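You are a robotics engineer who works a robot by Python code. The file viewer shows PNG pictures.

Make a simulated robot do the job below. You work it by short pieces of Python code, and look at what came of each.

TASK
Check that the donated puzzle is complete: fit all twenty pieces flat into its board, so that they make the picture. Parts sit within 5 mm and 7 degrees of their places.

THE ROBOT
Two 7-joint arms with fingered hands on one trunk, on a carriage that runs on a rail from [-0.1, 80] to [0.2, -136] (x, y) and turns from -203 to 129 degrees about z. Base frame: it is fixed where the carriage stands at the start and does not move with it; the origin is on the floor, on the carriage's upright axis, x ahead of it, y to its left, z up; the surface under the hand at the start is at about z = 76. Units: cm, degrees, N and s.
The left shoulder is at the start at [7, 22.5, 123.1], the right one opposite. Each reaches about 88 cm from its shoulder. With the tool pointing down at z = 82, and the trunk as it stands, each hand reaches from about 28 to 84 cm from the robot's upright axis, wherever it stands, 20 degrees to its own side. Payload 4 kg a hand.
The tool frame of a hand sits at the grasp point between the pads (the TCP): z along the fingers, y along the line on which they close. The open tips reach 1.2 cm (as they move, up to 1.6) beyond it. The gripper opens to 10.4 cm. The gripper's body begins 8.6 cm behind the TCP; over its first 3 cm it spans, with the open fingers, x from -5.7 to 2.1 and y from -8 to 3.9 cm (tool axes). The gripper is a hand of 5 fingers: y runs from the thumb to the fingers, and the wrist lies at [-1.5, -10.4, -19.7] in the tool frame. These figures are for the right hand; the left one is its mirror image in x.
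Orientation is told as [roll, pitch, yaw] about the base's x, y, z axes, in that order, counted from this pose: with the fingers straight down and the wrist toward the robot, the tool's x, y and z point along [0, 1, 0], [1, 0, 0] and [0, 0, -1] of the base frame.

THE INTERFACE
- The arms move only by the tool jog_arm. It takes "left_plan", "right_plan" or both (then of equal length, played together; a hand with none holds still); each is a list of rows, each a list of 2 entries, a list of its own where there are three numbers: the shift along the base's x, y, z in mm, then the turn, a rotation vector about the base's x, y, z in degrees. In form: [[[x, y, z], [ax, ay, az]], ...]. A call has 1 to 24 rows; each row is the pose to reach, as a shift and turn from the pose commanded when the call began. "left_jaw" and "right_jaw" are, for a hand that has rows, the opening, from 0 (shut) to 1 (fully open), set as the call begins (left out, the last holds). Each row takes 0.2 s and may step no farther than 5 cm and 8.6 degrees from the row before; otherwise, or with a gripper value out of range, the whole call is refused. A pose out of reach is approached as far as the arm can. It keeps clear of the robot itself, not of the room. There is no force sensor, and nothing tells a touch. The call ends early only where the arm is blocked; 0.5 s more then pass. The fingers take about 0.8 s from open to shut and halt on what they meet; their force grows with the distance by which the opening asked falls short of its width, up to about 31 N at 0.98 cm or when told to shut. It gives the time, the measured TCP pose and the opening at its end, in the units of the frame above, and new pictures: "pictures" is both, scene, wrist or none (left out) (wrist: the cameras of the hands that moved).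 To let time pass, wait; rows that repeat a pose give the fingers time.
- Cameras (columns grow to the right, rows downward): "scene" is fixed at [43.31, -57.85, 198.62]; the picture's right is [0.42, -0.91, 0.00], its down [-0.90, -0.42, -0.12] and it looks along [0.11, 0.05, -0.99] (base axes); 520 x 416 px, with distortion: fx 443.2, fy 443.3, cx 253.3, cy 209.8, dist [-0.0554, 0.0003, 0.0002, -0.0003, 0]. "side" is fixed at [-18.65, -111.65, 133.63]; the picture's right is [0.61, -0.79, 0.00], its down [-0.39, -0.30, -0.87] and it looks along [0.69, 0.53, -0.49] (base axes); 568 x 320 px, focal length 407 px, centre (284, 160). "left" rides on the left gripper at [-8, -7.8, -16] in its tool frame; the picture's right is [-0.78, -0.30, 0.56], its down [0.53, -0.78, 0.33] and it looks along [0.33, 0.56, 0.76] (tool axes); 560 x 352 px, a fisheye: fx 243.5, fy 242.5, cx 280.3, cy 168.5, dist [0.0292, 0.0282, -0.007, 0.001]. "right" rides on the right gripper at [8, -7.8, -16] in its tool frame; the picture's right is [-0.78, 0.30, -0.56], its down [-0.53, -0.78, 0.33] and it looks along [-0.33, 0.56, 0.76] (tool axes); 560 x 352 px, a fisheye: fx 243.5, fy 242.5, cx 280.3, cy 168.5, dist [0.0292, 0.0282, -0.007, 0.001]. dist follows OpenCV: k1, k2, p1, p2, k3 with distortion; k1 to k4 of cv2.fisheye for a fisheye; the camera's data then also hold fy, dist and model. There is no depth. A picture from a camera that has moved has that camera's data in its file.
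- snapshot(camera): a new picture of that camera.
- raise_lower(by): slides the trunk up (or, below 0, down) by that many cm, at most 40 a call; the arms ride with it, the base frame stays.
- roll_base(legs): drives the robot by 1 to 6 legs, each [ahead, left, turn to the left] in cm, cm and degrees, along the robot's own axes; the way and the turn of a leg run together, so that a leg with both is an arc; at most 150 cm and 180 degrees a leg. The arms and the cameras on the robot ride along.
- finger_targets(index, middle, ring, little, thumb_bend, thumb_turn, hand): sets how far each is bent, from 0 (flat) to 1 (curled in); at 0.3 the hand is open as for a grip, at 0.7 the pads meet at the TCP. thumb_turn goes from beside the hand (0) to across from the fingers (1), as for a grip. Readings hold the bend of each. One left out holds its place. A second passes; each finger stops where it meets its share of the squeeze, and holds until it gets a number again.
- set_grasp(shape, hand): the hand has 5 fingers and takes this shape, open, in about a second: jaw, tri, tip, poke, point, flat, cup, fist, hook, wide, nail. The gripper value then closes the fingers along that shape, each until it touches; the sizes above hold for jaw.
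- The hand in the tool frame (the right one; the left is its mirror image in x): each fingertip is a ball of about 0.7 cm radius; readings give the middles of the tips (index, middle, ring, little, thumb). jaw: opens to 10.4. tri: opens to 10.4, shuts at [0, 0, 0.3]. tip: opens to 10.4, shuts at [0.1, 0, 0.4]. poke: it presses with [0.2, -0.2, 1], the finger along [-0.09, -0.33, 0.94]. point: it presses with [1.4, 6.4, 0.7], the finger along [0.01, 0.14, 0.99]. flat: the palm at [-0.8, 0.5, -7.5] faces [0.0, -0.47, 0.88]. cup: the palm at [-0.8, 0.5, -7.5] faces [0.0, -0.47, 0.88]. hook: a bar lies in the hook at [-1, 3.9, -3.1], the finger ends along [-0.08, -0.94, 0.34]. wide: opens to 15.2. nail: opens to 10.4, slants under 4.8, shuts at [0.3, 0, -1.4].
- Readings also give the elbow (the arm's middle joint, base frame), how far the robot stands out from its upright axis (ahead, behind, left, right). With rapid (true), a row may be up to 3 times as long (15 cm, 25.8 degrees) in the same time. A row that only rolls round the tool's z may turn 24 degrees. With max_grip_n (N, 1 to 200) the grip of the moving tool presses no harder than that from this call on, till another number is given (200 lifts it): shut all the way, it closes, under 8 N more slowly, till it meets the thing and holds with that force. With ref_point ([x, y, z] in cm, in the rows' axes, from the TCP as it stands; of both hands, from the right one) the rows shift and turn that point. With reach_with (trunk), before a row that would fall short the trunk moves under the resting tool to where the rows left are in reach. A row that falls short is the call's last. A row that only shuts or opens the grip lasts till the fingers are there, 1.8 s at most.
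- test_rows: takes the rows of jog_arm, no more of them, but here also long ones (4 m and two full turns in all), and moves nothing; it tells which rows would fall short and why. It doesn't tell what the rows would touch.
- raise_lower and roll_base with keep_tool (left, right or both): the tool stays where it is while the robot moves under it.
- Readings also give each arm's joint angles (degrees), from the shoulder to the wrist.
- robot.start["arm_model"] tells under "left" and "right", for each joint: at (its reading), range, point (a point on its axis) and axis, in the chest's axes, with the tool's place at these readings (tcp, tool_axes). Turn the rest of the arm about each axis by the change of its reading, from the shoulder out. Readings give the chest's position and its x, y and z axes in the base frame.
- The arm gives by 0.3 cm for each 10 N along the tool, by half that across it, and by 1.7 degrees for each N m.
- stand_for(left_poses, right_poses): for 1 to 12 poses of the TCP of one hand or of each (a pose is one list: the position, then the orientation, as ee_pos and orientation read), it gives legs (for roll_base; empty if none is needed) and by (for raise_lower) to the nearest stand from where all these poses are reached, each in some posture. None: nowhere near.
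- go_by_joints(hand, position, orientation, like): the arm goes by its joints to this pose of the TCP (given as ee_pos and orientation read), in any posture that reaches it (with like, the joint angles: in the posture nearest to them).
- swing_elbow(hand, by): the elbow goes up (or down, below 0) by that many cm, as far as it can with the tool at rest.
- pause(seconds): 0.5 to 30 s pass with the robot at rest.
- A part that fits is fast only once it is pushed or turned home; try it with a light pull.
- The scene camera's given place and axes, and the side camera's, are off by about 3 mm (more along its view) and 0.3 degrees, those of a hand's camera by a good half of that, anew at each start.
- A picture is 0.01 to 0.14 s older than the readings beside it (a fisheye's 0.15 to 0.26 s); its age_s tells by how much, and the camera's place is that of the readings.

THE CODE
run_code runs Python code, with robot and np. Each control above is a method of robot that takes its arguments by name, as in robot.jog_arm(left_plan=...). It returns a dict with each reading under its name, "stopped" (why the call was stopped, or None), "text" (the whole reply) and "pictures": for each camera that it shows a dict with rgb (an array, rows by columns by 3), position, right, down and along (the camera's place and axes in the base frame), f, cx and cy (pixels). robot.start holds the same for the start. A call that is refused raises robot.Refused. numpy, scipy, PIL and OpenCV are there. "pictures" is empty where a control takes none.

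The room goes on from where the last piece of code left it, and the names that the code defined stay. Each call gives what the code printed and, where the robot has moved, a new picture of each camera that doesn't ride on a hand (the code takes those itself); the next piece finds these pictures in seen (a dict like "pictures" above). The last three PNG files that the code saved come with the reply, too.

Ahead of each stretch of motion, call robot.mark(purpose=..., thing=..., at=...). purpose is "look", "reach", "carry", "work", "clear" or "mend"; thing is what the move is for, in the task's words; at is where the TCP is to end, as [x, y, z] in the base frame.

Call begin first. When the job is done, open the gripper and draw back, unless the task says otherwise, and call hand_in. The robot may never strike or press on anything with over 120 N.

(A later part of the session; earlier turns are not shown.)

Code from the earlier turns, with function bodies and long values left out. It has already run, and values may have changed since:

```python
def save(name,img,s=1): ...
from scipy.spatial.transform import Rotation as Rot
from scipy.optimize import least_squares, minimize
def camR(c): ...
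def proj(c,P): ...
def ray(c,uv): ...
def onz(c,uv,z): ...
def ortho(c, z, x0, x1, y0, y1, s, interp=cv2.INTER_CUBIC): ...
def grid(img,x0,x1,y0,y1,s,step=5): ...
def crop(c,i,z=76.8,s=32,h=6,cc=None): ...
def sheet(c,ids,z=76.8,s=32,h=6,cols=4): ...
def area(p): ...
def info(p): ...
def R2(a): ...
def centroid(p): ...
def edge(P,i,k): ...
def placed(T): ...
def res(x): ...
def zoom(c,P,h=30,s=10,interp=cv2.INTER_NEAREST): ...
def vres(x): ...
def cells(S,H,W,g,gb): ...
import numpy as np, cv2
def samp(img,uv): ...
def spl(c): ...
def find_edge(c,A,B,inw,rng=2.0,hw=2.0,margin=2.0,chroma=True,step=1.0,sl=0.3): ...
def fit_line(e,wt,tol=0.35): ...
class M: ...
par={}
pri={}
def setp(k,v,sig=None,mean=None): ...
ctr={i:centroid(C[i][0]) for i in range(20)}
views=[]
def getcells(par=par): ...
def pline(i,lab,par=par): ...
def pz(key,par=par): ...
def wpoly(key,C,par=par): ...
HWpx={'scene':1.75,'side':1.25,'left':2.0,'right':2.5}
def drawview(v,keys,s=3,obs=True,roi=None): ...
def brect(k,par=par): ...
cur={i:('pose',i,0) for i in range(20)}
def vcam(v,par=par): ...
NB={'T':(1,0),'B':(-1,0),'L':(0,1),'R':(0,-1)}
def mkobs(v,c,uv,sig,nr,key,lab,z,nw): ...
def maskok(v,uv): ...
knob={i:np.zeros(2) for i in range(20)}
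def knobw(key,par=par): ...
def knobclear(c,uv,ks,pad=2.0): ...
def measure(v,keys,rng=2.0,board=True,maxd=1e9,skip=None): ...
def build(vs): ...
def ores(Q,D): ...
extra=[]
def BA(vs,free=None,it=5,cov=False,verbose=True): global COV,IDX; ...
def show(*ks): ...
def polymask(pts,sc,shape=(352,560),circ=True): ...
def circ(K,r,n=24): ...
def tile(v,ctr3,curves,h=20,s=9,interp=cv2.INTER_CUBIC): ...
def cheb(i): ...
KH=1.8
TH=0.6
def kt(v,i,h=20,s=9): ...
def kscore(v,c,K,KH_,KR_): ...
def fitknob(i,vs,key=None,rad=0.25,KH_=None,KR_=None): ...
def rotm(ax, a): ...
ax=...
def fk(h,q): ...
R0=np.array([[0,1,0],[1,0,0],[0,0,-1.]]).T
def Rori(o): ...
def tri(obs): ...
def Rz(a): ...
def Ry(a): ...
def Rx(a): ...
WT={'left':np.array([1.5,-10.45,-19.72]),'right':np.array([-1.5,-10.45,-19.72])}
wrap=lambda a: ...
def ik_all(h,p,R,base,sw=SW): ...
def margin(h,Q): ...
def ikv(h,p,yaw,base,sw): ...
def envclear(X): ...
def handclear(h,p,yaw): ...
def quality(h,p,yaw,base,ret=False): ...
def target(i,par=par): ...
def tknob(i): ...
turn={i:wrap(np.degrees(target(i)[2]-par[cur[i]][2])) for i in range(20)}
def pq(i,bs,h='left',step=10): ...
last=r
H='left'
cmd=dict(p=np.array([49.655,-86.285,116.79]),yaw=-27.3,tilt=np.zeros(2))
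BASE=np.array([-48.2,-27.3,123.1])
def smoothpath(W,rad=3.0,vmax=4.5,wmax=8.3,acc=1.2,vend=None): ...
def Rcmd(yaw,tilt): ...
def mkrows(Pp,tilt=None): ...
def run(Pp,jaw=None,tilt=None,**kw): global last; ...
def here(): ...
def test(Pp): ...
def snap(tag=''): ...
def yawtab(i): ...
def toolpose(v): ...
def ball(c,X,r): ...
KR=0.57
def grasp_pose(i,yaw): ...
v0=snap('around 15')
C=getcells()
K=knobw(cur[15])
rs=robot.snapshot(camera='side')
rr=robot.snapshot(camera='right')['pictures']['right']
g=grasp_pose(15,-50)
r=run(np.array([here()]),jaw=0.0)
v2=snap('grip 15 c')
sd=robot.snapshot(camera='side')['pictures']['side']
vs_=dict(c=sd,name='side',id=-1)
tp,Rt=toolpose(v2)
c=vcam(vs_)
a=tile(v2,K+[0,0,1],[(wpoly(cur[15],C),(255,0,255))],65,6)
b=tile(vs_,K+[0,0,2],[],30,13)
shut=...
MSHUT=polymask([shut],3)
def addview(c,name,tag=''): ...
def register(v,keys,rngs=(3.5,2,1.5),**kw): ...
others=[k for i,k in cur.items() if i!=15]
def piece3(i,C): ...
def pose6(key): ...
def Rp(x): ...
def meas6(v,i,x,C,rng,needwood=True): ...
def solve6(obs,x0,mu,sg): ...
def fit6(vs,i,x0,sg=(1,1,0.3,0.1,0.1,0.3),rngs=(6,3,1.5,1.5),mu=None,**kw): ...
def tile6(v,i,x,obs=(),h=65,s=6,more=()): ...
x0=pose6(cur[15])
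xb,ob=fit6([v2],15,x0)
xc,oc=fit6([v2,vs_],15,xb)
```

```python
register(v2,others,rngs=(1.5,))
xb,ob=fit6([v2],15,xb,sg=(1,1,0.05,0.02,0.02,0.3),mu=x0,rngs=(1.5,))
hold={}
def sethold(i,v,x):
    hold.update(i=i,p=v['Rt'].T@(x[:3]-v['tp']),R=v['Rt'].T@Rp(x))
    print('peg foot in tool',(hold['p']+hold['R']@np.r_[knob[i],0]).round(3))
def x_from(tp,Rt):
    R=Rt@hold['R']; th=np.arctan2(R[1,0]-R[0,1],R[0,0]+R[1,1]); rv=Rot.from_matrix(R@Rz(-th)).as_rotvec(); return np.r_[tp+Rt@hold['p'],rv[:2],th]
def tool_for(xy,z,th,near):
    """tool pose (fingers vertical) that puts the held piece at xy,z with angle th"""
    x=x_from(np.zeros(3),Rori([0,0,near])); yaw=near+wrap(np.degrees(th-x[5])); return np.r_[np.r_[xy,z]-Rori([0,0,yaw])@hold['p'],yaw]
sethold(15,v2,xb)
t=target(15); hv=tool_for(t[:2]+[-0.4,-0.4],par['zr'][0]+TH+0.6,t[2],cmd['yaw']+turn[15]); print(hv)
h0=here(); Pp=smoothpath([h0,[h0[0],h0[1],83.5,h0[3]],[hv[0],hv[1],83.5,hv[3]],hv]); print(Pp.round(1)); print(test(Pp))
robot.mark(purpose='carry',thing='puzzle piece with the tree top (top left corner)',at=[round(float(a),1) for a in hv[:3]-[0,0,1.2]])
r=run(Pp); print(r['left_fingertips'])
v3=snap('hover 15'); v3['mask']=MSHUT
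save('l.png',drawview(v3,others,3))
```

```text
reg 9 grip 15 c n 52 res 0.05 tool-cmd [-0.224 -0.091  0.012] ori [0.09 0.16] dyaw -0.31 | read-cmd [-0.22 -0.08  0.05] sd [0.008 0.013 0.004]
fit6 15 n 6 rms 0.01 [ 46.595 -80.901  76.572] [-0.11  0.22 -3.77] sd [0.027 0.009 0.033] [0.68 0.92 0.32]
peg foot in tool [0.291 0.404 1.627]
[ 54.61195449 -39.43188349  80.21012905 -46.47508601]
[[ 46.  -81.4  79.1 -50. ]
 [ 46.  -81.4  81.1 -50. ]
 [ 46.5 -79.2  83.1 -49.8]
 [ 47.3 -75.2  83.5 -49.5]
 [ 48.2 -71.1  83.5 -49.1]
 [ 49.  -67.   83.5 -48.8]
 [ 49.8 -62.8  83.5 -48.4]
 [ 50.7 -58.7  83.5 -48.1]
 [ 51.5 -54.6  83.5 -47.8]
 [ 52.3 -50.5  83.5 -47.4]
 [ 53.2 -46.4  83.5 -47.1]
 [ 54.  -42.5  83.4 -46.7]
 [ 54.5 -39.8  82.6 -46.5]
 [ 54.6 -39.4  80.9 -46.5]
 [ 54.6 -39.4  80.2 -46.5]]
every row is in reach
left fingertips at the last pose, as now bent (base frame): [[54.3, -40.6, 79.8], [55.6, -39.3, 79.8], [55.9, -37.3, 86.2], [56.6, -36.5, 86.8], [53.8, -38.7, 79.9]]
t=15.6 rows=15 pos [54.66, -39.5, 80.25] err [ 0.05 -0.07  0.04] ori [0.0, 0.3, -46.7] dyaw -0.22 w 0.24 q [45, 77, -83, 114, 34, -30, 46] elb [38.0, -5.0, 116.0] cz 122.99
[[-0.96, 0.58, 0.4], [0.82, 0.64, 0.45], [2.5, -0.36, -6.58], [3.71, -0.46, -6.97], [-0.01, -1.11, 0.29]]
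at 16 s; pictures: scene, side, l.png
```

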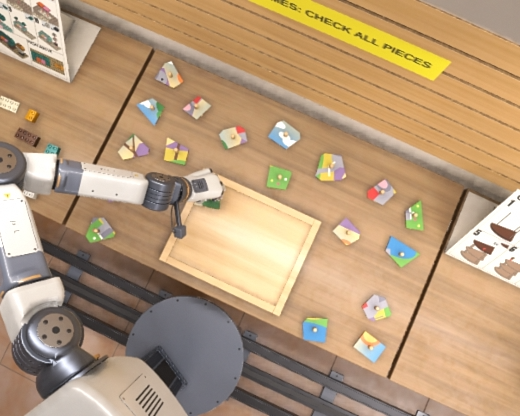

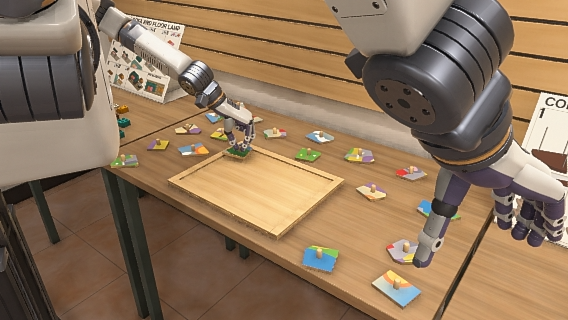

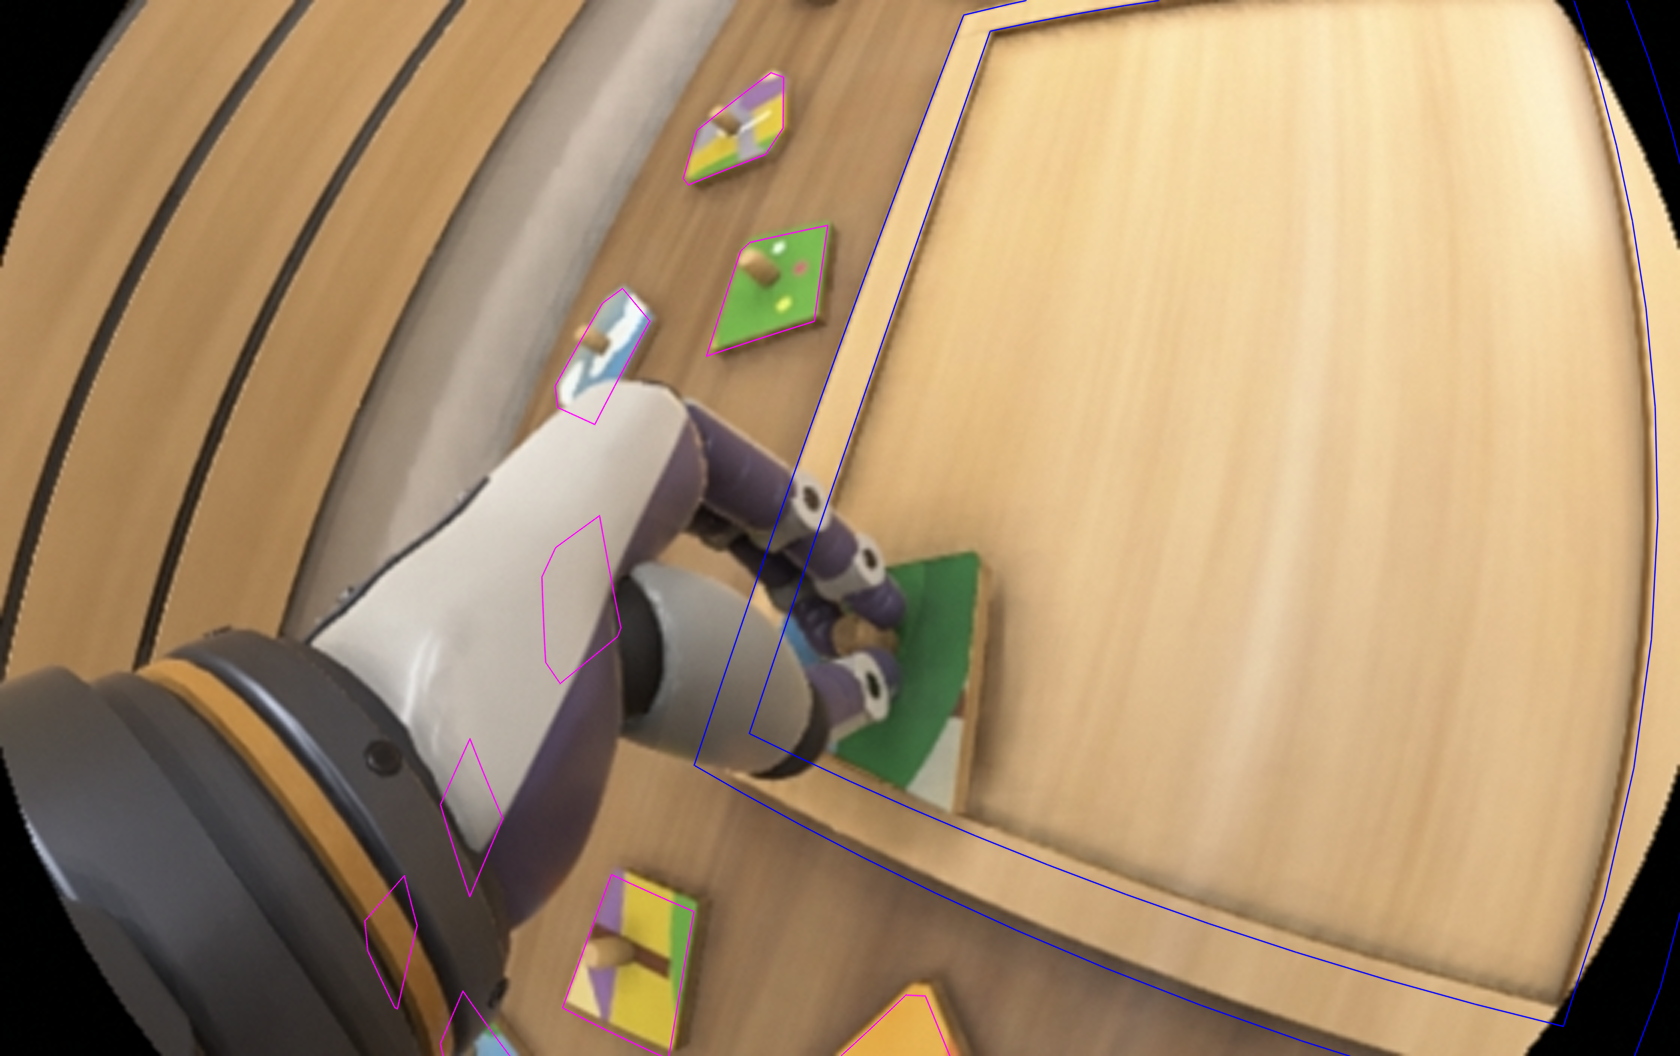

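```python
v4=snap('hover 15 b'); print(np.abs(v4['c']['rgb'].astype(float)-v3['c']['rgb']).mean(), v4['c']['position'],v3['c']['position'])
def holdmask(v,i,x,pad=7):
    m=MSHUT.copy(); c=vcam(v); Pw=piece3(i,getcells())@Rp(x).T+x[:3]; q=proj(c,np.vstack([Pw,Pw-[0,0,TH]]))
    mm=np.zeros_like(m); cv2.fillPoly(mm,[cv2.convexHull(np.round(q).astype(np.int32))],1); return m|cv2.dilate(mm,np.ones((2*pad+1,2*pad+1),np.uint8))
v4['mask']=holdmask(v4,15,x_from(v4['tcp'],Rori(v4['ori'])))
register(v4,others,rngs=(8,5,3,1.5)); print(par[('view',v4['id'])].round(4))
save('l.png',drawview(v4,others,3))
```

```text
7.242064055735931 [ 43.48 -39.58  96.18] [ 43.48 -39.58  96.18]
reg 11 hover 15 b n 68 res 0.13 tool-cmd [0.    0.287 0.191] ori [-0.13  0.34] dyaw -0.29 | read-cmd [ 0.05 -0.07  0.04] sd [0.013 0.013 0.005]
[-2.068e-01  3.023e-01 -2.073e-01 -7.000e-04 -2.400e-03  2.000e-04]
at 16 s; pictures: l.png
```

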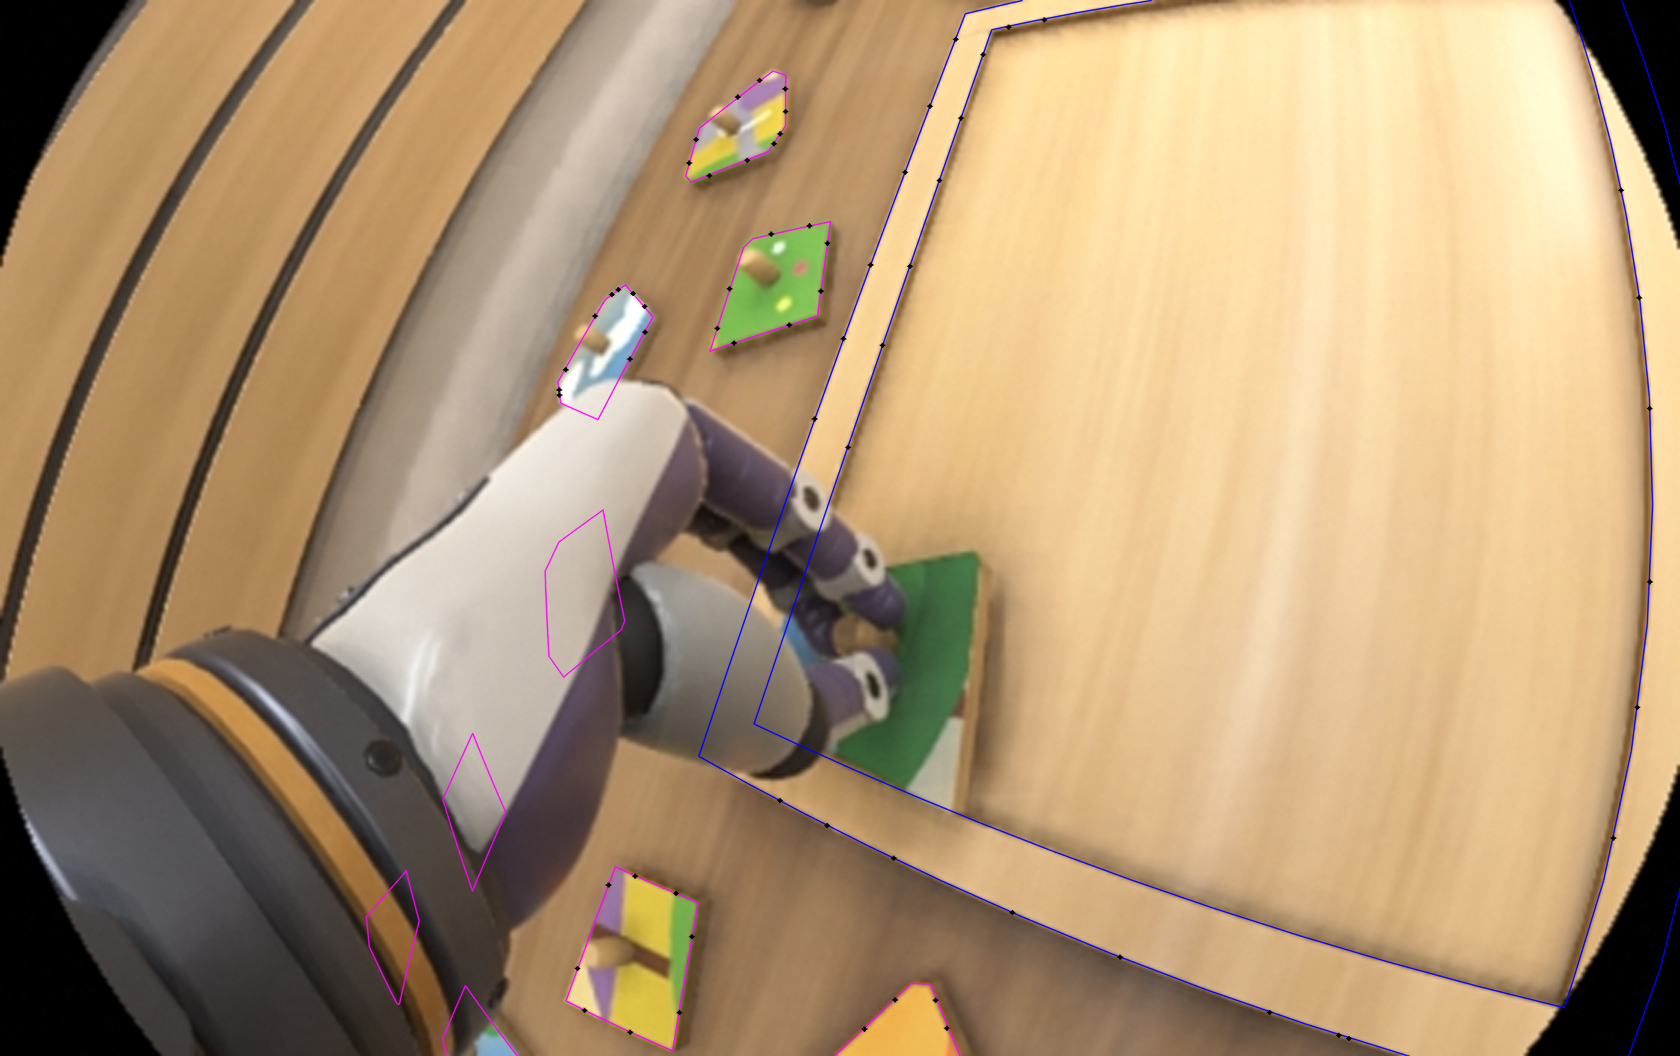

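```python
for _ in range(2):
    BA(views,cov=True); measure(v4,others,rng=1.5)
BA(views,cov=True); show('zt','zr','g','HW','bin','bout','board',('cam','left'),('pp','left'),('bias','left'),('bbias','left'))
for w in views:
    if w['obs'] and ('view',w['id']) in par: print(w['id'],w['tag'],par[('view',w['id'])].round(4), (toolpose(w)[0]-w['tcp']).round(2) if 'tcp' in w else '')
register(v2,others,rngs=(1.5,)); xb,ob=fit6([v2],15,xb,sg=(1,1,0.05,0.02,0.02,0.3),mu=pose6(cur[15]),rngs=(1.5,)); sethold(15,v2,xb)
register(v4,others,rngs=(1.5,)); xp=x_from(v4['tp'],v4['Rt']); print('pred',xp[:3].round(3),np.degrees(xp[3:]).round(2))
v4h=dict(v4); v4h['mask']=MSHUT
xh,oh=fit6([v4h],15,xp,sg=(1,1,0.1,0.05,0.05,0.3),rngs=(3,1.5))
save('a.png',np.hstack([tile6(v2,15,xb,ob,more=[(piece3(15,getcells())@Rp(xb).T+xb[:3]-[0,0,TH],(0,255,255))]),tile6(v4h,15,xp,oh)]))
# profile across the far inner wall, expressed as depth below the rim top
c=vcam(v4); Pw=brect('bin'); 
import matplotlib; matplotlib.use('Agg'); import matplotlib.pyplot as plt
fig,ax=plt.subplots(1,3,figsize=(15,5))
def wallprof(c,A,B,s0,s1,zz):
    s=np.linspace(s0,s1,40); X=(A+(B-A)*s[:,None])[:,None]+np.c_[0*zz,0*zz,zz][None]; return samp(spl(c),proj(c,X)).mean(0)
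zz=np.linspace(0.6,-1.4,101)
for a,(k,s0,s1) in zip(ax,((0,0.3,0.5),(2,0.5,0.9),(1,0.03,0.2))): a.plot(zz,wallprof(c,Pw[k],Pw[(k+1)%4],s0,s1,zz)); a.grid(); a.set_xticks(np.arange(-1.4,0.7,0.2))
plt.tight_layout(); plt.savefig('b.png'); plt.close()
```

```text
N 1020 robust chi 0.47 le4:118/0.11px le5:58/0.03px le6:60/0.05px le9:52/0.04px le11:68/0.08px
N 1020 robust chi 0.47 le4:118/0.11px le5:58/0.03px le6:60/0.05px le9:52/0.04px le11:68/0.08px
N 1020 robust chi 0.47 le4:118/0.11px le5:58/0.03px le6:60/0.05px le9:52/0.04px le11:68/0.08px
zt [76.6586] +- [0.1418]
zr [77.4448] +- [0.1415]
g [0.0325] +- [0.0204]
HW [23.9825 31.9751] +- [0.1174 0.1558]
bin [24.177 32.145] +- [0.0422 0.0795]
bout [28.0634 36.0551] +- [0.0416 0.0461]
board [ 4.74517e+01 -5.17322e+01  3.00000e-04] +- [0.0975 0.0959 0.0013]
('cam', 'left') [-6.910e-02 -1.094e-01 -3.069e-01 -1.000e-04 -2.400e-03 -7.000e-04] +- [0.0996 0.0969 0.1295 0.0014 0.0013 0.0012]
('pp', 'left') [-0.3799 -0.1564] +- [0.3132 0.3146]
('bias', 'left') [0.0212] +- [0.0235]
('bbias', 'left') [0.1521] +- [0.0655]
2 start [ 0.1043  0.005   0.1145 -0.0009 -0.0012 -0.0006] 
3 start [-0.0183  0.0342  0.031   0.0003 -0.0002 -0.0004] 
4 stand A [-0.0044  0.0008  0.0787 -0.0002 -0.0002 -0.0003] 
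5 above 15 [-0.0569 -0.0796 -0.1211  0.0013  0.0021  0.005 ] [-0.01 -0.01  0.16]
6 around 15 [ 0.0513 -0.0604  0.0207  0.0003  0.0003 -0.0026] [-0.01 -0.06 -0.02]
9 grip 15 c [ 0.0311 -0.0449  0.0422 -0.0005 -0.0009 -0.0016] [-0.   -0.07 -0.04]
11 hover 15 b [-1.406e-01  1.548e-01 -1.664e-01 -1.000e-04 -1.200e-03 -2.000e-04] [-0.04  0.21  0.14]
reg 9 grip 15 c n 52 res 0.04 tool-cmd [-0.218 -0.146  0.011] ori [0.1  0.14] dyaw -0.30 | read-cmd [-0.22 -0.08  0.05] sd [0.008 0.013 0.004]
fit6 15 n 6 rms 0.01 [ 46.44  -80.943  76.663] [ 0.02  0.16 -3.76] sd [0.028 0.01  0.033] [0.72 0.96 0.33]
peg foot in tool [0.176 0.291 1.538]
reg 11 hover 15 b n 68 res 0.08 tool-cmd [0.013 0.14  0.183] ori [-0.05  0.33] dyaw -0.26 | read-cmd [ 0.05 -0.07  0.04] sd [0.012 0.013 0.005]
pred [ 55.194 -38.676  78.852] [ 0.05  0.41 -0.19]
fit6 15 n 6 rms 0.03 [ 55.035 -38.857  78.75 ] [ 0.8   2.09 -2.46] sd [0.037 0.009 0.043] [0.88 1.3  0.4 ]
Traceback (most recent call last):
  File "code28", line 14, in <module>
    import matplotlib; matplotlib.use('Agg'); import matplotlib.pyplot as plt
    ^^^^^^^^^^^^^^^^^
ModuleNotFoundError: No module named 'matplotlib'
at 16 s; pictures: a.png
```

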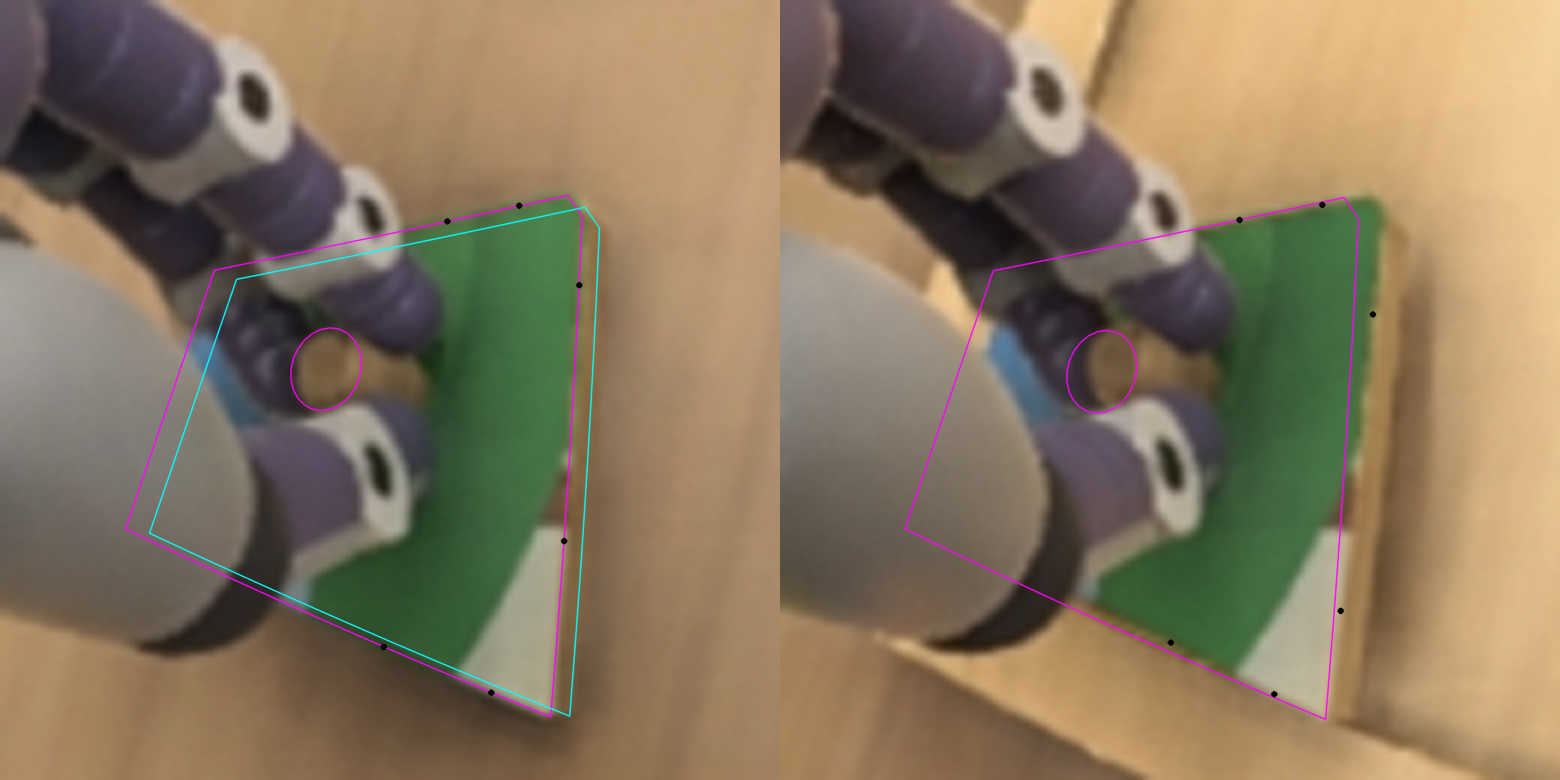

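```python
def wallprof(c,A,B,s0,s1,zz):
    s=np.linspace(s0,s1,40); X=(A+(B-A)*s[:,None])[:,None]+np.c_[0*zz,0*zz,zz][None]; return samp(spl(c),proj(c,X)).mean(0)
zz=np.arange(0.5,-1.41,-0.1); Pw=brect('bin'); c=vcam(v4); np.set_printoptions(linewidth=220,suppress=True)
print(zz.round(1))
for k,s0,s1 in((0,0.3,0.5),(2,0.5,0.9),(1,0.03,0.2)): print(k,wallprof(c,Pw[k],Pw[(k+1)%4],s0,s1,zz).mean(1).round().astype(int))
c=vcam(views[1])
for k,s0,s1 in((0,0.2,0.9),(3,0.2,0.8)): print('side',k,wallprof(c,Pw[k],Pw[(k+1)%4],s0,s1,zz).mean(1).round().astype(int))
zz2=np.arange(0.3,-2.01,-0.1); Pw=brect('bout'); print(zz2.round(1))
for k,s0,s1 in((1,0.2,0.9),(2,0.1,0.8)): print('side out',k,wallprof(c,Pw[k],Pw[(k+1)%4],s0,s1,zz2).mean(1).round().astype(int))
C=getcells(); c=vcam(v0)
for i in(19,16):
    Pw=wpoly(cur[i],C)
    for k,lab in enumerate(C[i][1]):
        nw=R2(par[cur[i]][2])@pline(i,lab)[0]; t_=(c['position']-Pw[k])[:2]@nw
        if t_>5: print('piece',i,lab,round(t_,1),wallprof(c,Pw[k],Pw[(k+1)%len(Pw)],.2,.8,zz).mean(1).round().astype(int))
def fixedviews():
    out=[]
    for n in('side','scene'):
        c=robot.snapshot(camera=n)['pictures'][n]; spl(c); out.append(dict(c=c,name=n,id=-1-len(out)))
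    return out
fv=fixedviews()
xh2,oh2=fit6([v4h]+fv,15,xh,sg=(1,1,0.15,0.05,0.05,0.3),rngs=(1.5,1.5))
save('a.png',np.hstack([tile6(v4h,15,xh2,oh2,65,4),tile6(fv[0],15,xh2,oh2,20,13),tile6(fv[1],15,xh2,oh2,20,13)]))
```

```text
[ 0.5  0.4  0.3  0.2  0.1  0.  -0.1 -0.2 -0.3 -0.4 -0.5 -0.6 -0.7 -0.8 -0.9 -1.  -1.1 -1.2 -1.3 -1.4]
0 [201 201 202 200 187 160 129 107 101 110 126 140 150 155 159 163 167 170 173 175]
2 [202 202 202 199 185 159 130 107  95  94 106 126 141 149 153 158 162 165 168 170]
1 [215 215 217 218 207 171 125  93  83  87 103 127 149 163 172 181 188 194 198 202]
side 0 [192 199 204 201 185 156 122  96  88 100 127 154 175 184 185 184 182 182 182 182]
side 3 [183 187 188 184 168 144 117  97  91 102 124 147 163 170 172 170 169 168 169 169]
[ 0.3  0.2  0.1 -0.  -0.1 -0.2 -0.3 -0.4 -0.5 -0.6 -0.7 -0.8 -0.9 -1.  -1.1 -1.2 -1.3 -1.4 -1.5 -1.6 -1.7 -1.8 -1.9 -2. ]
side out 1 [208 204 190 166 141 122 116 119 127 134 135 131 125 120 116 113 108 102  98  96  98 101 104 106]
side out 2 [206 202 188 163 133 108  95  98 109 117 117 110 103  99  98  96  91  87  85  86  90  94  98 101]
piece 19 11 10.5 [225 225 226 224 202 151  96  64  56  58  58  59  67  83  98 105 109 111 114 117]
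piece 16 3 13.5 [223 224 225 221 200 159 114  88  83  83  81  80  89 107 123 132 136 139 143 147]
piece 16 9 8.0 [200 200 198 191 176 155 136 122 114 110 111 116 121 129 136 142 145 146 147 148]
fit6 15 n 20 rms 0.29 [ 55.001 -38.863  78.708] [ 0.28  3.83 -2.53] sd [0.017 0.009 0.025] [0.51 0.48 0.26]
at 16 s; pictures: a.png
```

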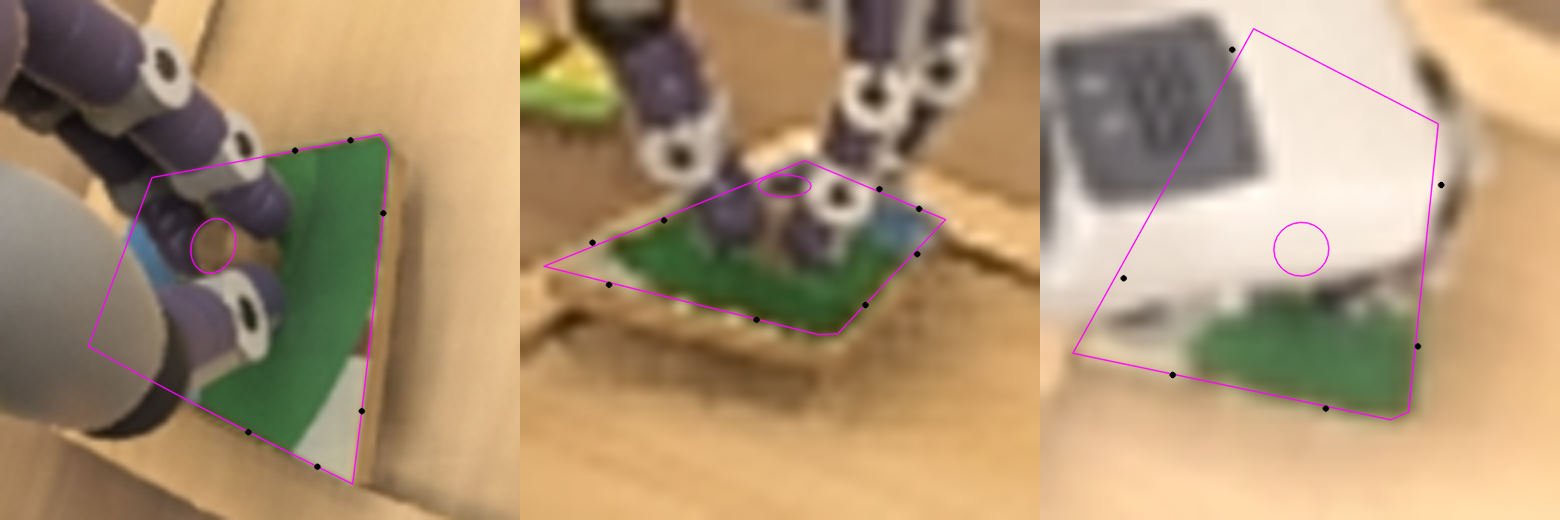

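```python
TH=0.8
CAPS=[((-0.95,0.7,0.4),(-0.9,2.3,-0.6),0.85,1.05),((-0.9,2.3,-0.6),(-0.9,3.6,-3.0),1.05,1.15),((-0.9,3.6,-3.0),(-0.9,3.0,-7.5),1.15,1.4),
((0.85,0.7,0.4),(0.9,2.4,-0.6),0.85,1.05),((0.9,2.4,-0.6),(1.1,3.8,-3.0),1.05,1.15),((1.1,3.8,-3.0),(1.1,3.0,-7.5),1.15,1.4),
((0,-1.1,0.4),(0,-2.3,-1.0),0.95,1.15),((0,-2.3,-1.0),(0,-3.6,-4.3),1.15,1.6),((0,-3.6,-4.3),(0,-4,-10),1.8,2.6),
((2.7,2.5,-4),(4.5,2,-5),1.6,1.6),((2.7,-0.5,-5),(4.5,-0.5,-5.5),1.5,1.5),((-0.9,2.5,-8),(4.4,2,-8),2.0,2.0),((0,-1,-10),(3.5,-1,-10),3.2,3.2),((1.5,-3,-12),(1.5,-10.4,-19.7),4.6,5.5),((-8,-7.8,-16),(-3,-9,-17.5),3.2,2.0)]
def robotmask(c,tp,Rt,elbow,grow=0.0):
    m=np.zeros(c['rgb'].shape[:2],np.uint8); caps=[(tp+Rt@np.array(a),tp+Rt@np.array(b),r0+grow,r1+grow) for a,b,r0,r1 in CAPS]
    Rb=Rz(np.radians(BASE[1])); o=np.array([0,BASE[0],BASE[2]]); caps+=[(tp+Rt@WT[H],np.array(elbow),6,7),(np.array(elbow),o+Rb@[7,22.5,0],7,8)]
    r_=last; tr=np.array(r_['right_ee_pos']); Rr=Rori(r_['right_orientation'])
    caps+=[(tr+Rr@[0,-6,0],tr+Rr@[0,-5,-10],1.5,3),(tr+Rr@[-1.5,6,0],tr+Rr@[-1.5,3,-8],4.5,4.5),(tr+Rr@[-1.5,0,-10],tr+Rr@WT['right'],5,6),(tr+Rr@[8,-7.8,-16],tr+Rr@WT['right'],3.5,3),(tr+Rr@WT['right'],np.array(r_['right_elbow']),6.5,7),(np.array(r_['right_elbow']),o+Rb@[7,-22.5,0],7,8),(o+Rb@[0,12,0],o+Rb@[0,-12,0],15,15),(o,o-[0,0,100],12,12)]
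    R=camR(c)
    for a,b,r0,r1 in caps:
        for t in np.linspace(0,1,14):
            X=a+(b-a)*t; Q=R@(X-c['position']); rr=r0+(r1-r0)*t
            if Q[2]<rr+2 or np.hypot(Q[0],Q[1])/Q[2]>1.5: continue
            cv2.fillPoly(m,[np.round(proj(c,ball(c,X,rr))).astype(np.int32)],1)
    return m
def fixedviews(tp,Rt,grow=0.0):
    out=[]
    for n in('side','scene'):
        c=robot.snapshot(camera=n)['pictures'][n]; spl(c); v=dict(c=c,name=n,id=-1-len(out)); v['mask']=cv2.dilate(robotmask(vcam(v),tp,Rt,last[H+'_elbow'],grow),np.ones((3,3),np.uint8)); out.append(v)
    return out
def masked(v):
    w=dict(v); w['c']=dict(v['c']); im=v['c']['rgb'].copy(); e=cv2.morphologyEx(v['mask'],cv2.MORPH_GRADIENT,np.ones((2,2),np.uint8)); im[e>0]=(im[e>0]*0.5+[127,0,0]).astype(np.uint8); w['c']['rgb']=im; return w
fv=fixedviews(v4['tp'],v4['Rt'])
xh2,oh2=fit6([v4h]+fv,15,xh2,sg=(1,1,0.15,0.05,0.05,0.3),rngs=(1.5,1.5),mu=xp)
save('a.png',np.hstack([tile6(masked(v4h),15,xh2,oh2,65,4),tile6(masked(fv[0]),15,xh2,oh2,26,10),tile6(masked(fv[1]),15,xh2,oh2,26,10)]))
save('b.png',np.vstack([np.pad(masked(fv[1])['c']['rgb'],((0,0),(0,48),(0,0))),masked(fv[0])['c']['rgb']]),1.5)
```

```text
fit6 15 n 16 rms 0.18 [ 55.014 -38.86   78.742] [ 0.71  2.93 -2.42] sd [0.02  0.009 0.035] [0.63 0.83 0.29]
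at 16 s; pictures: a.png, b.png
```

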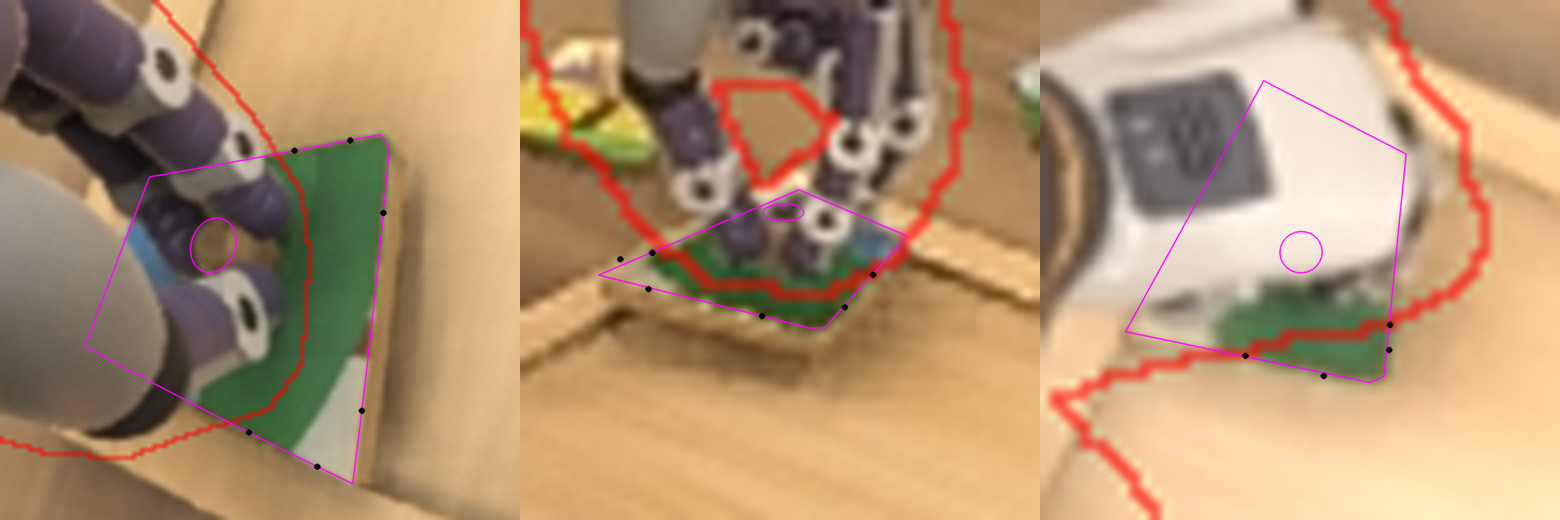

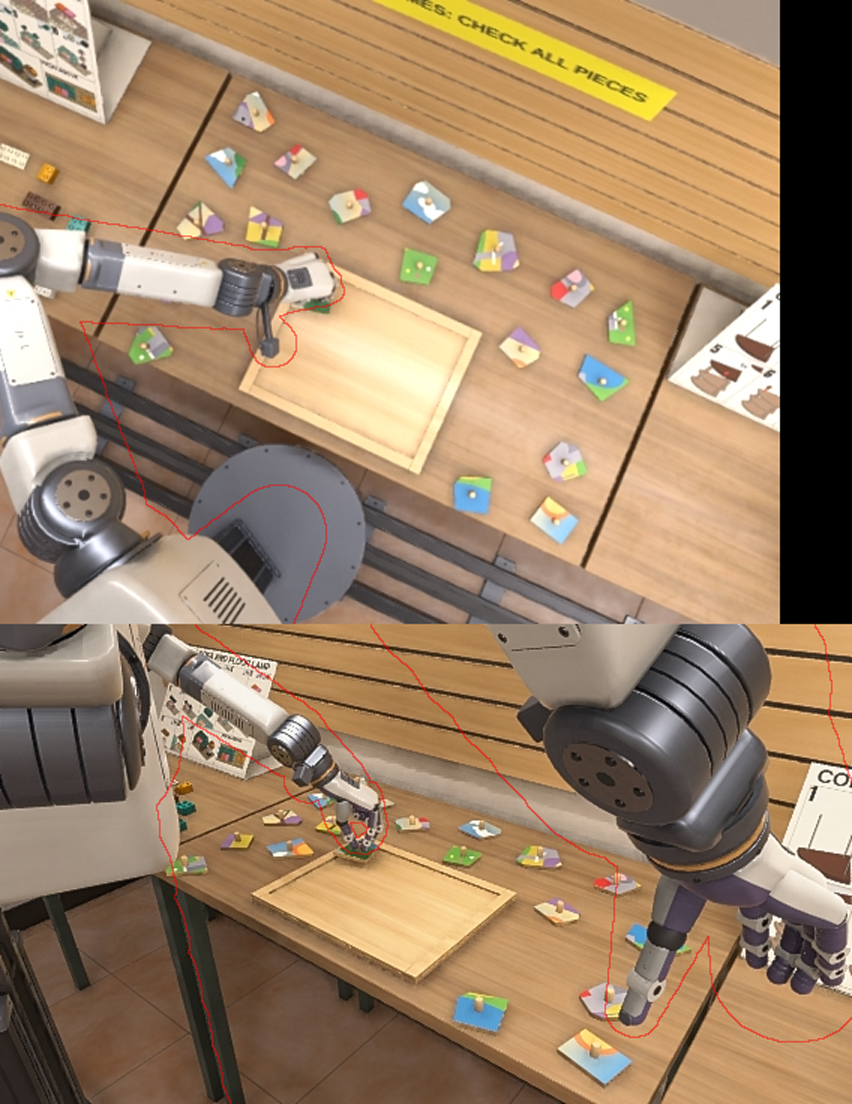

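```python
setp('zb',[par['zt'][0]+1.0],1.0); extra.append(([('zb',0,1),('zt',0,-1)],1.0,0.08))
def cmd_for(x_now,tp,x_des,level=1.0):
    """commanded (x,y,z,yaw), tilt that takes the held piece from x_now to x_des"""
    xd=x_des.copy(); xd[3:5]=x_now[3:5]*(1-level); dR=Rp(xd)@Rp(x_now).T
    p=cmd['p']+xd[:3]+dR@(tp-x_now[:3])-tp; R=dR@Rcmd(cmd['yaw'],cmd['tilt']).as_matrix()
    th=np.arctan2(R[1,0]-R[0,1],R[0,0]+R[1,1]); rv=np.degrees(Rot.from_matrix(R@Rz(-th)).as_rotvec())
    return np.r_[p,cmd['yaw']+wrap(np.degrees(th)-cmd['yaw'])],rv[:2]
placed={}
def gaps(i,pose,keys=None,show_=True):
    """clearances (cm) at both ends of each edge that has a placed neighbour or rim"""
    C=getcells(); x,y,th=pose; Pw=(C[i][0]-ctr[i])@R2(th).T+[x,y]; out=[]; bx,by,bt=par['board']
    for k,lab in enumerate(C[i][1]):
        E=Pw[[k,(k+1)%len(Pw)]]
        if isinstance(lab,str):
            n=R2(bt)@np.array(NB[lab],float); g_=par['bin'][0 if lab in'TB' else 1]/2-(E-[bx,by])@n
        elif lab in placed and i in C[lab][1]:
            x2,y2,t2=par[placed[lab]]; n,d=pline(lab,i); g_=(E-[x2,y2])@(R2(t2)@n)-d
        else: continue
        out.append((lab,g_,np.linalg.norm(E[1]-E[0])))
    if show_: print('gaps mm',i,' '.join('%s:%.1f/%.1f'%(l,g_[0]*10,g_[1]*10) for l,g_,L in out))
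    return out
def tight(i,gap=0.02,sides='TL'):
    """pose snug against placed neighbours and the top/left rim"""
    t=target(i)
    def f(p):
        r=[]
        for l,g_,L in gaps(i,p,show_=False):
            for a in g_:
                if isinstance(l,str) and l not in sides: r.append(min(a-gap,0)*10)
                else: r.append((a-gap)*(4 if a<gap else 1)*min(1,L/3+0.1))
        return np.r_[r,(p[:2]-t[:2]-[0.08,0.08])*0.05,(p[2]-t[2])*8]
    return least_squares(f,t).x
tt=tight(15); print(target(15),tt); gaps(15,tt)
xd=np.array([tt[0]-0.3,tt[1]-0.3,par['zb'][0]-0.0,0,0,tt[2]])
g,tl=cmd_for(xh2,v4['tp'],xd,level=0.85); print(here(),g,tl)
r=run(smoothpath([here(),g],acc=0.7),tilt=tl); print(r['left_fingertips'])
v5=snap('down 15'); v5['mask']=holdmask(v5,15,xd); register(v5,others,rngs=(6,3,1.5))
v5h=dict(v5); v5h['mask']=MSHUT; fv=fixedviews(v5['tp'],v5['Rt'])
sethold(15,v4,xh2); xp=x_from(v5['tp'],v5['Rt']); print('pred',xp[:3].round(3),np.degrees(xp[3:]).round(2))
x5,o5=fit6([v5h]+fv,15,xp,sg=(1,1,0.15,0.05,0.05,0.3),rngs=(3,1.5,1.5)); gaps(15,x5[[0,1,5]])
save('a.png',np.hstack([tile6(v5h,15,x5,o5,65,6,more=[(brect('bin'),(0,0,255))]),tile6(fv[0],15,x5,o5,26,15)]))
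```

```text
[ 55.65793234 -38.49801026   0.00033387] [ 55.73515655 -38.43302029   0.00033389]
gaps mm 15 L:0.2/0.2 T:0.2/0.2
[ 54.61195449 -39.43188349  80.21012905 -46.47508601] [ 54.97997106 -39.30766927  79.11225163 -44.03800787] [-0.47597215 -2.51916212]
t=16.6 rows=3 pos [54.91, -39.47, 79.2] err [-0.07 -0.16  0.09] ori [1.3, -2.4, -44.2] dyaw -0.16 w 0.24 q [40, 76, -81, 113, 22, -29, 56] elb [38.0, -6.0, 116.0] cz 122.99
[[-0.96, 0.58, 0.4], [0.82, 0.64, 0.45], [2.5, -0.36, -6.58], [3.71, -0.46, -6.97], [-0.01, -1.11, 0.29]]
reg 12 down 15 n 56 res 0.10 tool-cmd [-0.064 -0.107  0.029] ori [ 1.11 -1.87] dyaw -0.53 | read-cmd [-0.07 -0.16  0.09] sd [0.015 0.017 0.012]
peg foot in tool [-0.094  0.276  1.643]
pred [ 55.357 -38.989  77.502] [-0.13  0.58 -0.25]
fit6 15 n 16 rms 0.21 [ 55.356 -38.858  77.649] [-0.71  0.6  -0.63] sd [0.022 0.009 0.035] [0.66 0.89 0.3 ]
gaps mm 15 L:4.0/4.9 T:3.7/4.2
at 17 s; pictures: scene, side, a.png
```

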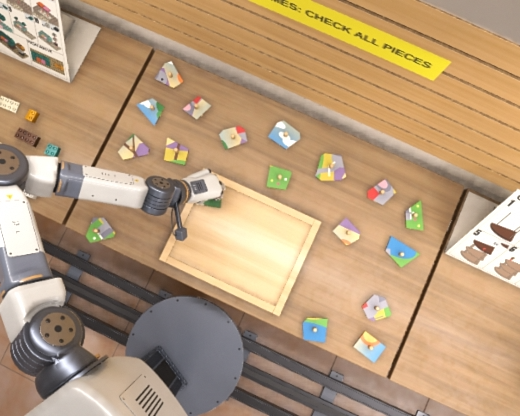

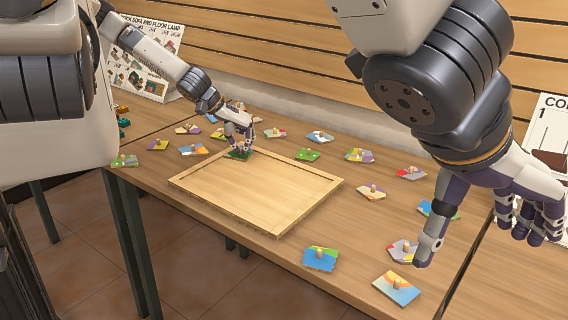

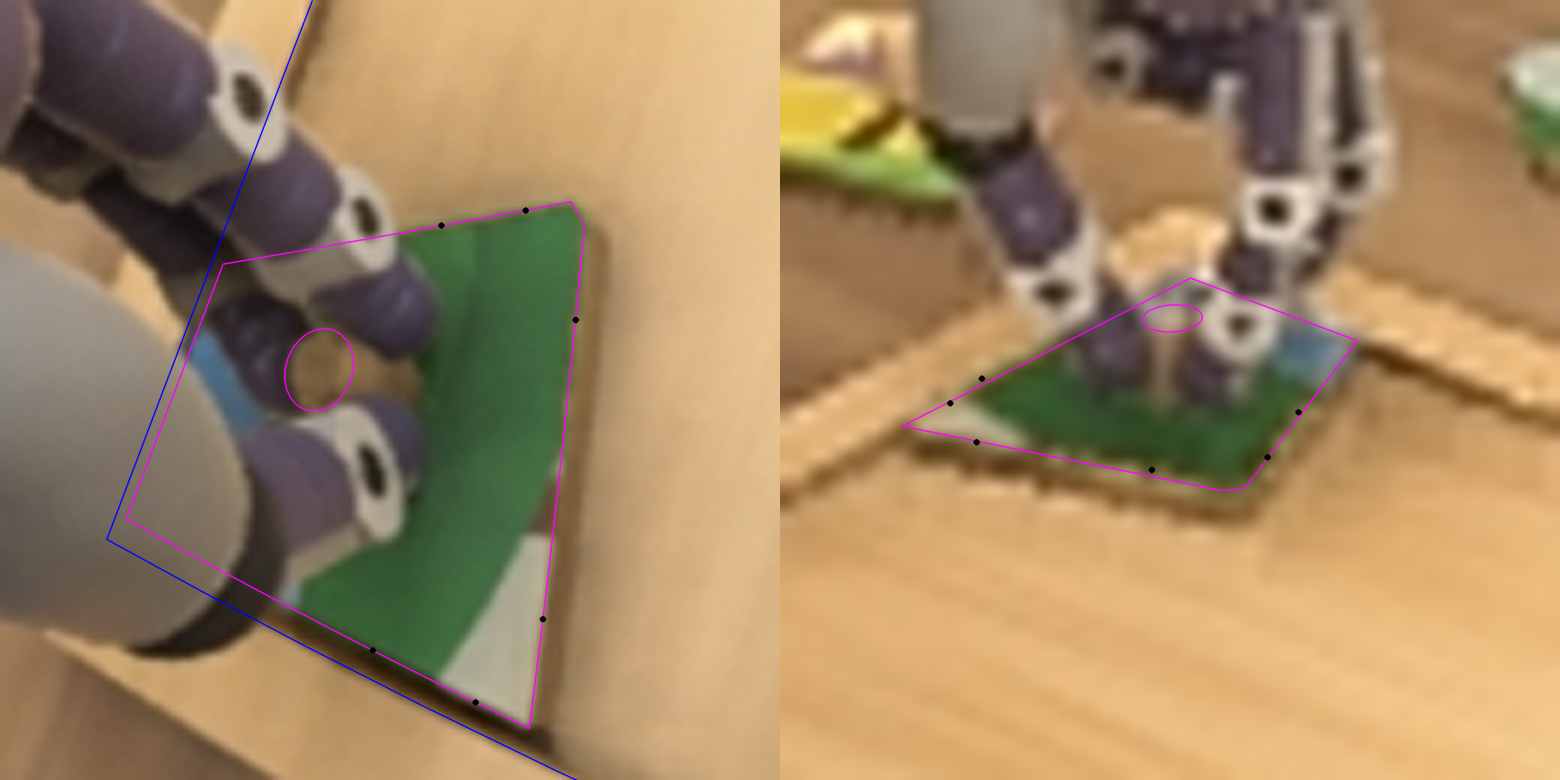

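```python
register(v5,others,rngs=(1.5,1.5)); print(par[('view',v5['id'])])
for w in(v4,v5): print([(o['key'] if isinstance(o['key'],str) else o['key'][1],o['lab'],round(o['res'],2)) for o in w['obs'] if abs(o['res'])>0.2])
save('l.png',drawview(v5,others,3))
a=v4['c']['rgb'][150:290,230:370]; b=v5['c']['rgb'][150:290,230:370]
save('a.png',np.hstack([a,b,np.clip(128+2*(b*1.0*a.mean()/b.mean()-a),0,255)]).astype(np.uint8),3.7)
```

```text
reg 12 down 15 n 56 res 0.10 tool-cmd [-0.064 -0.107  0.029] ori [ 1.11 -1.87] dyaw -0.53 | read-cmd [-0.07 -0.16  0.09] sd [0.015 0.017 0.012]
[-0.15757433  0.02266272  0.05205781  0.00233707 -0.00993453 -0.00609383]
[(4, 2, np.float64(-0.27)), (5, 0, np.float64(0.21)), (5, 12, np.float64(0.23))]
[(4, 2, np.float64(-0.31)), (4, 3, np.float64(0.22)), (5, 0, np.float64(0.25)), (5, 0, np.float64(0.2)), (5, 12, np.float64(0.25))]
at 17 s; pictures: l.png, a.png
```

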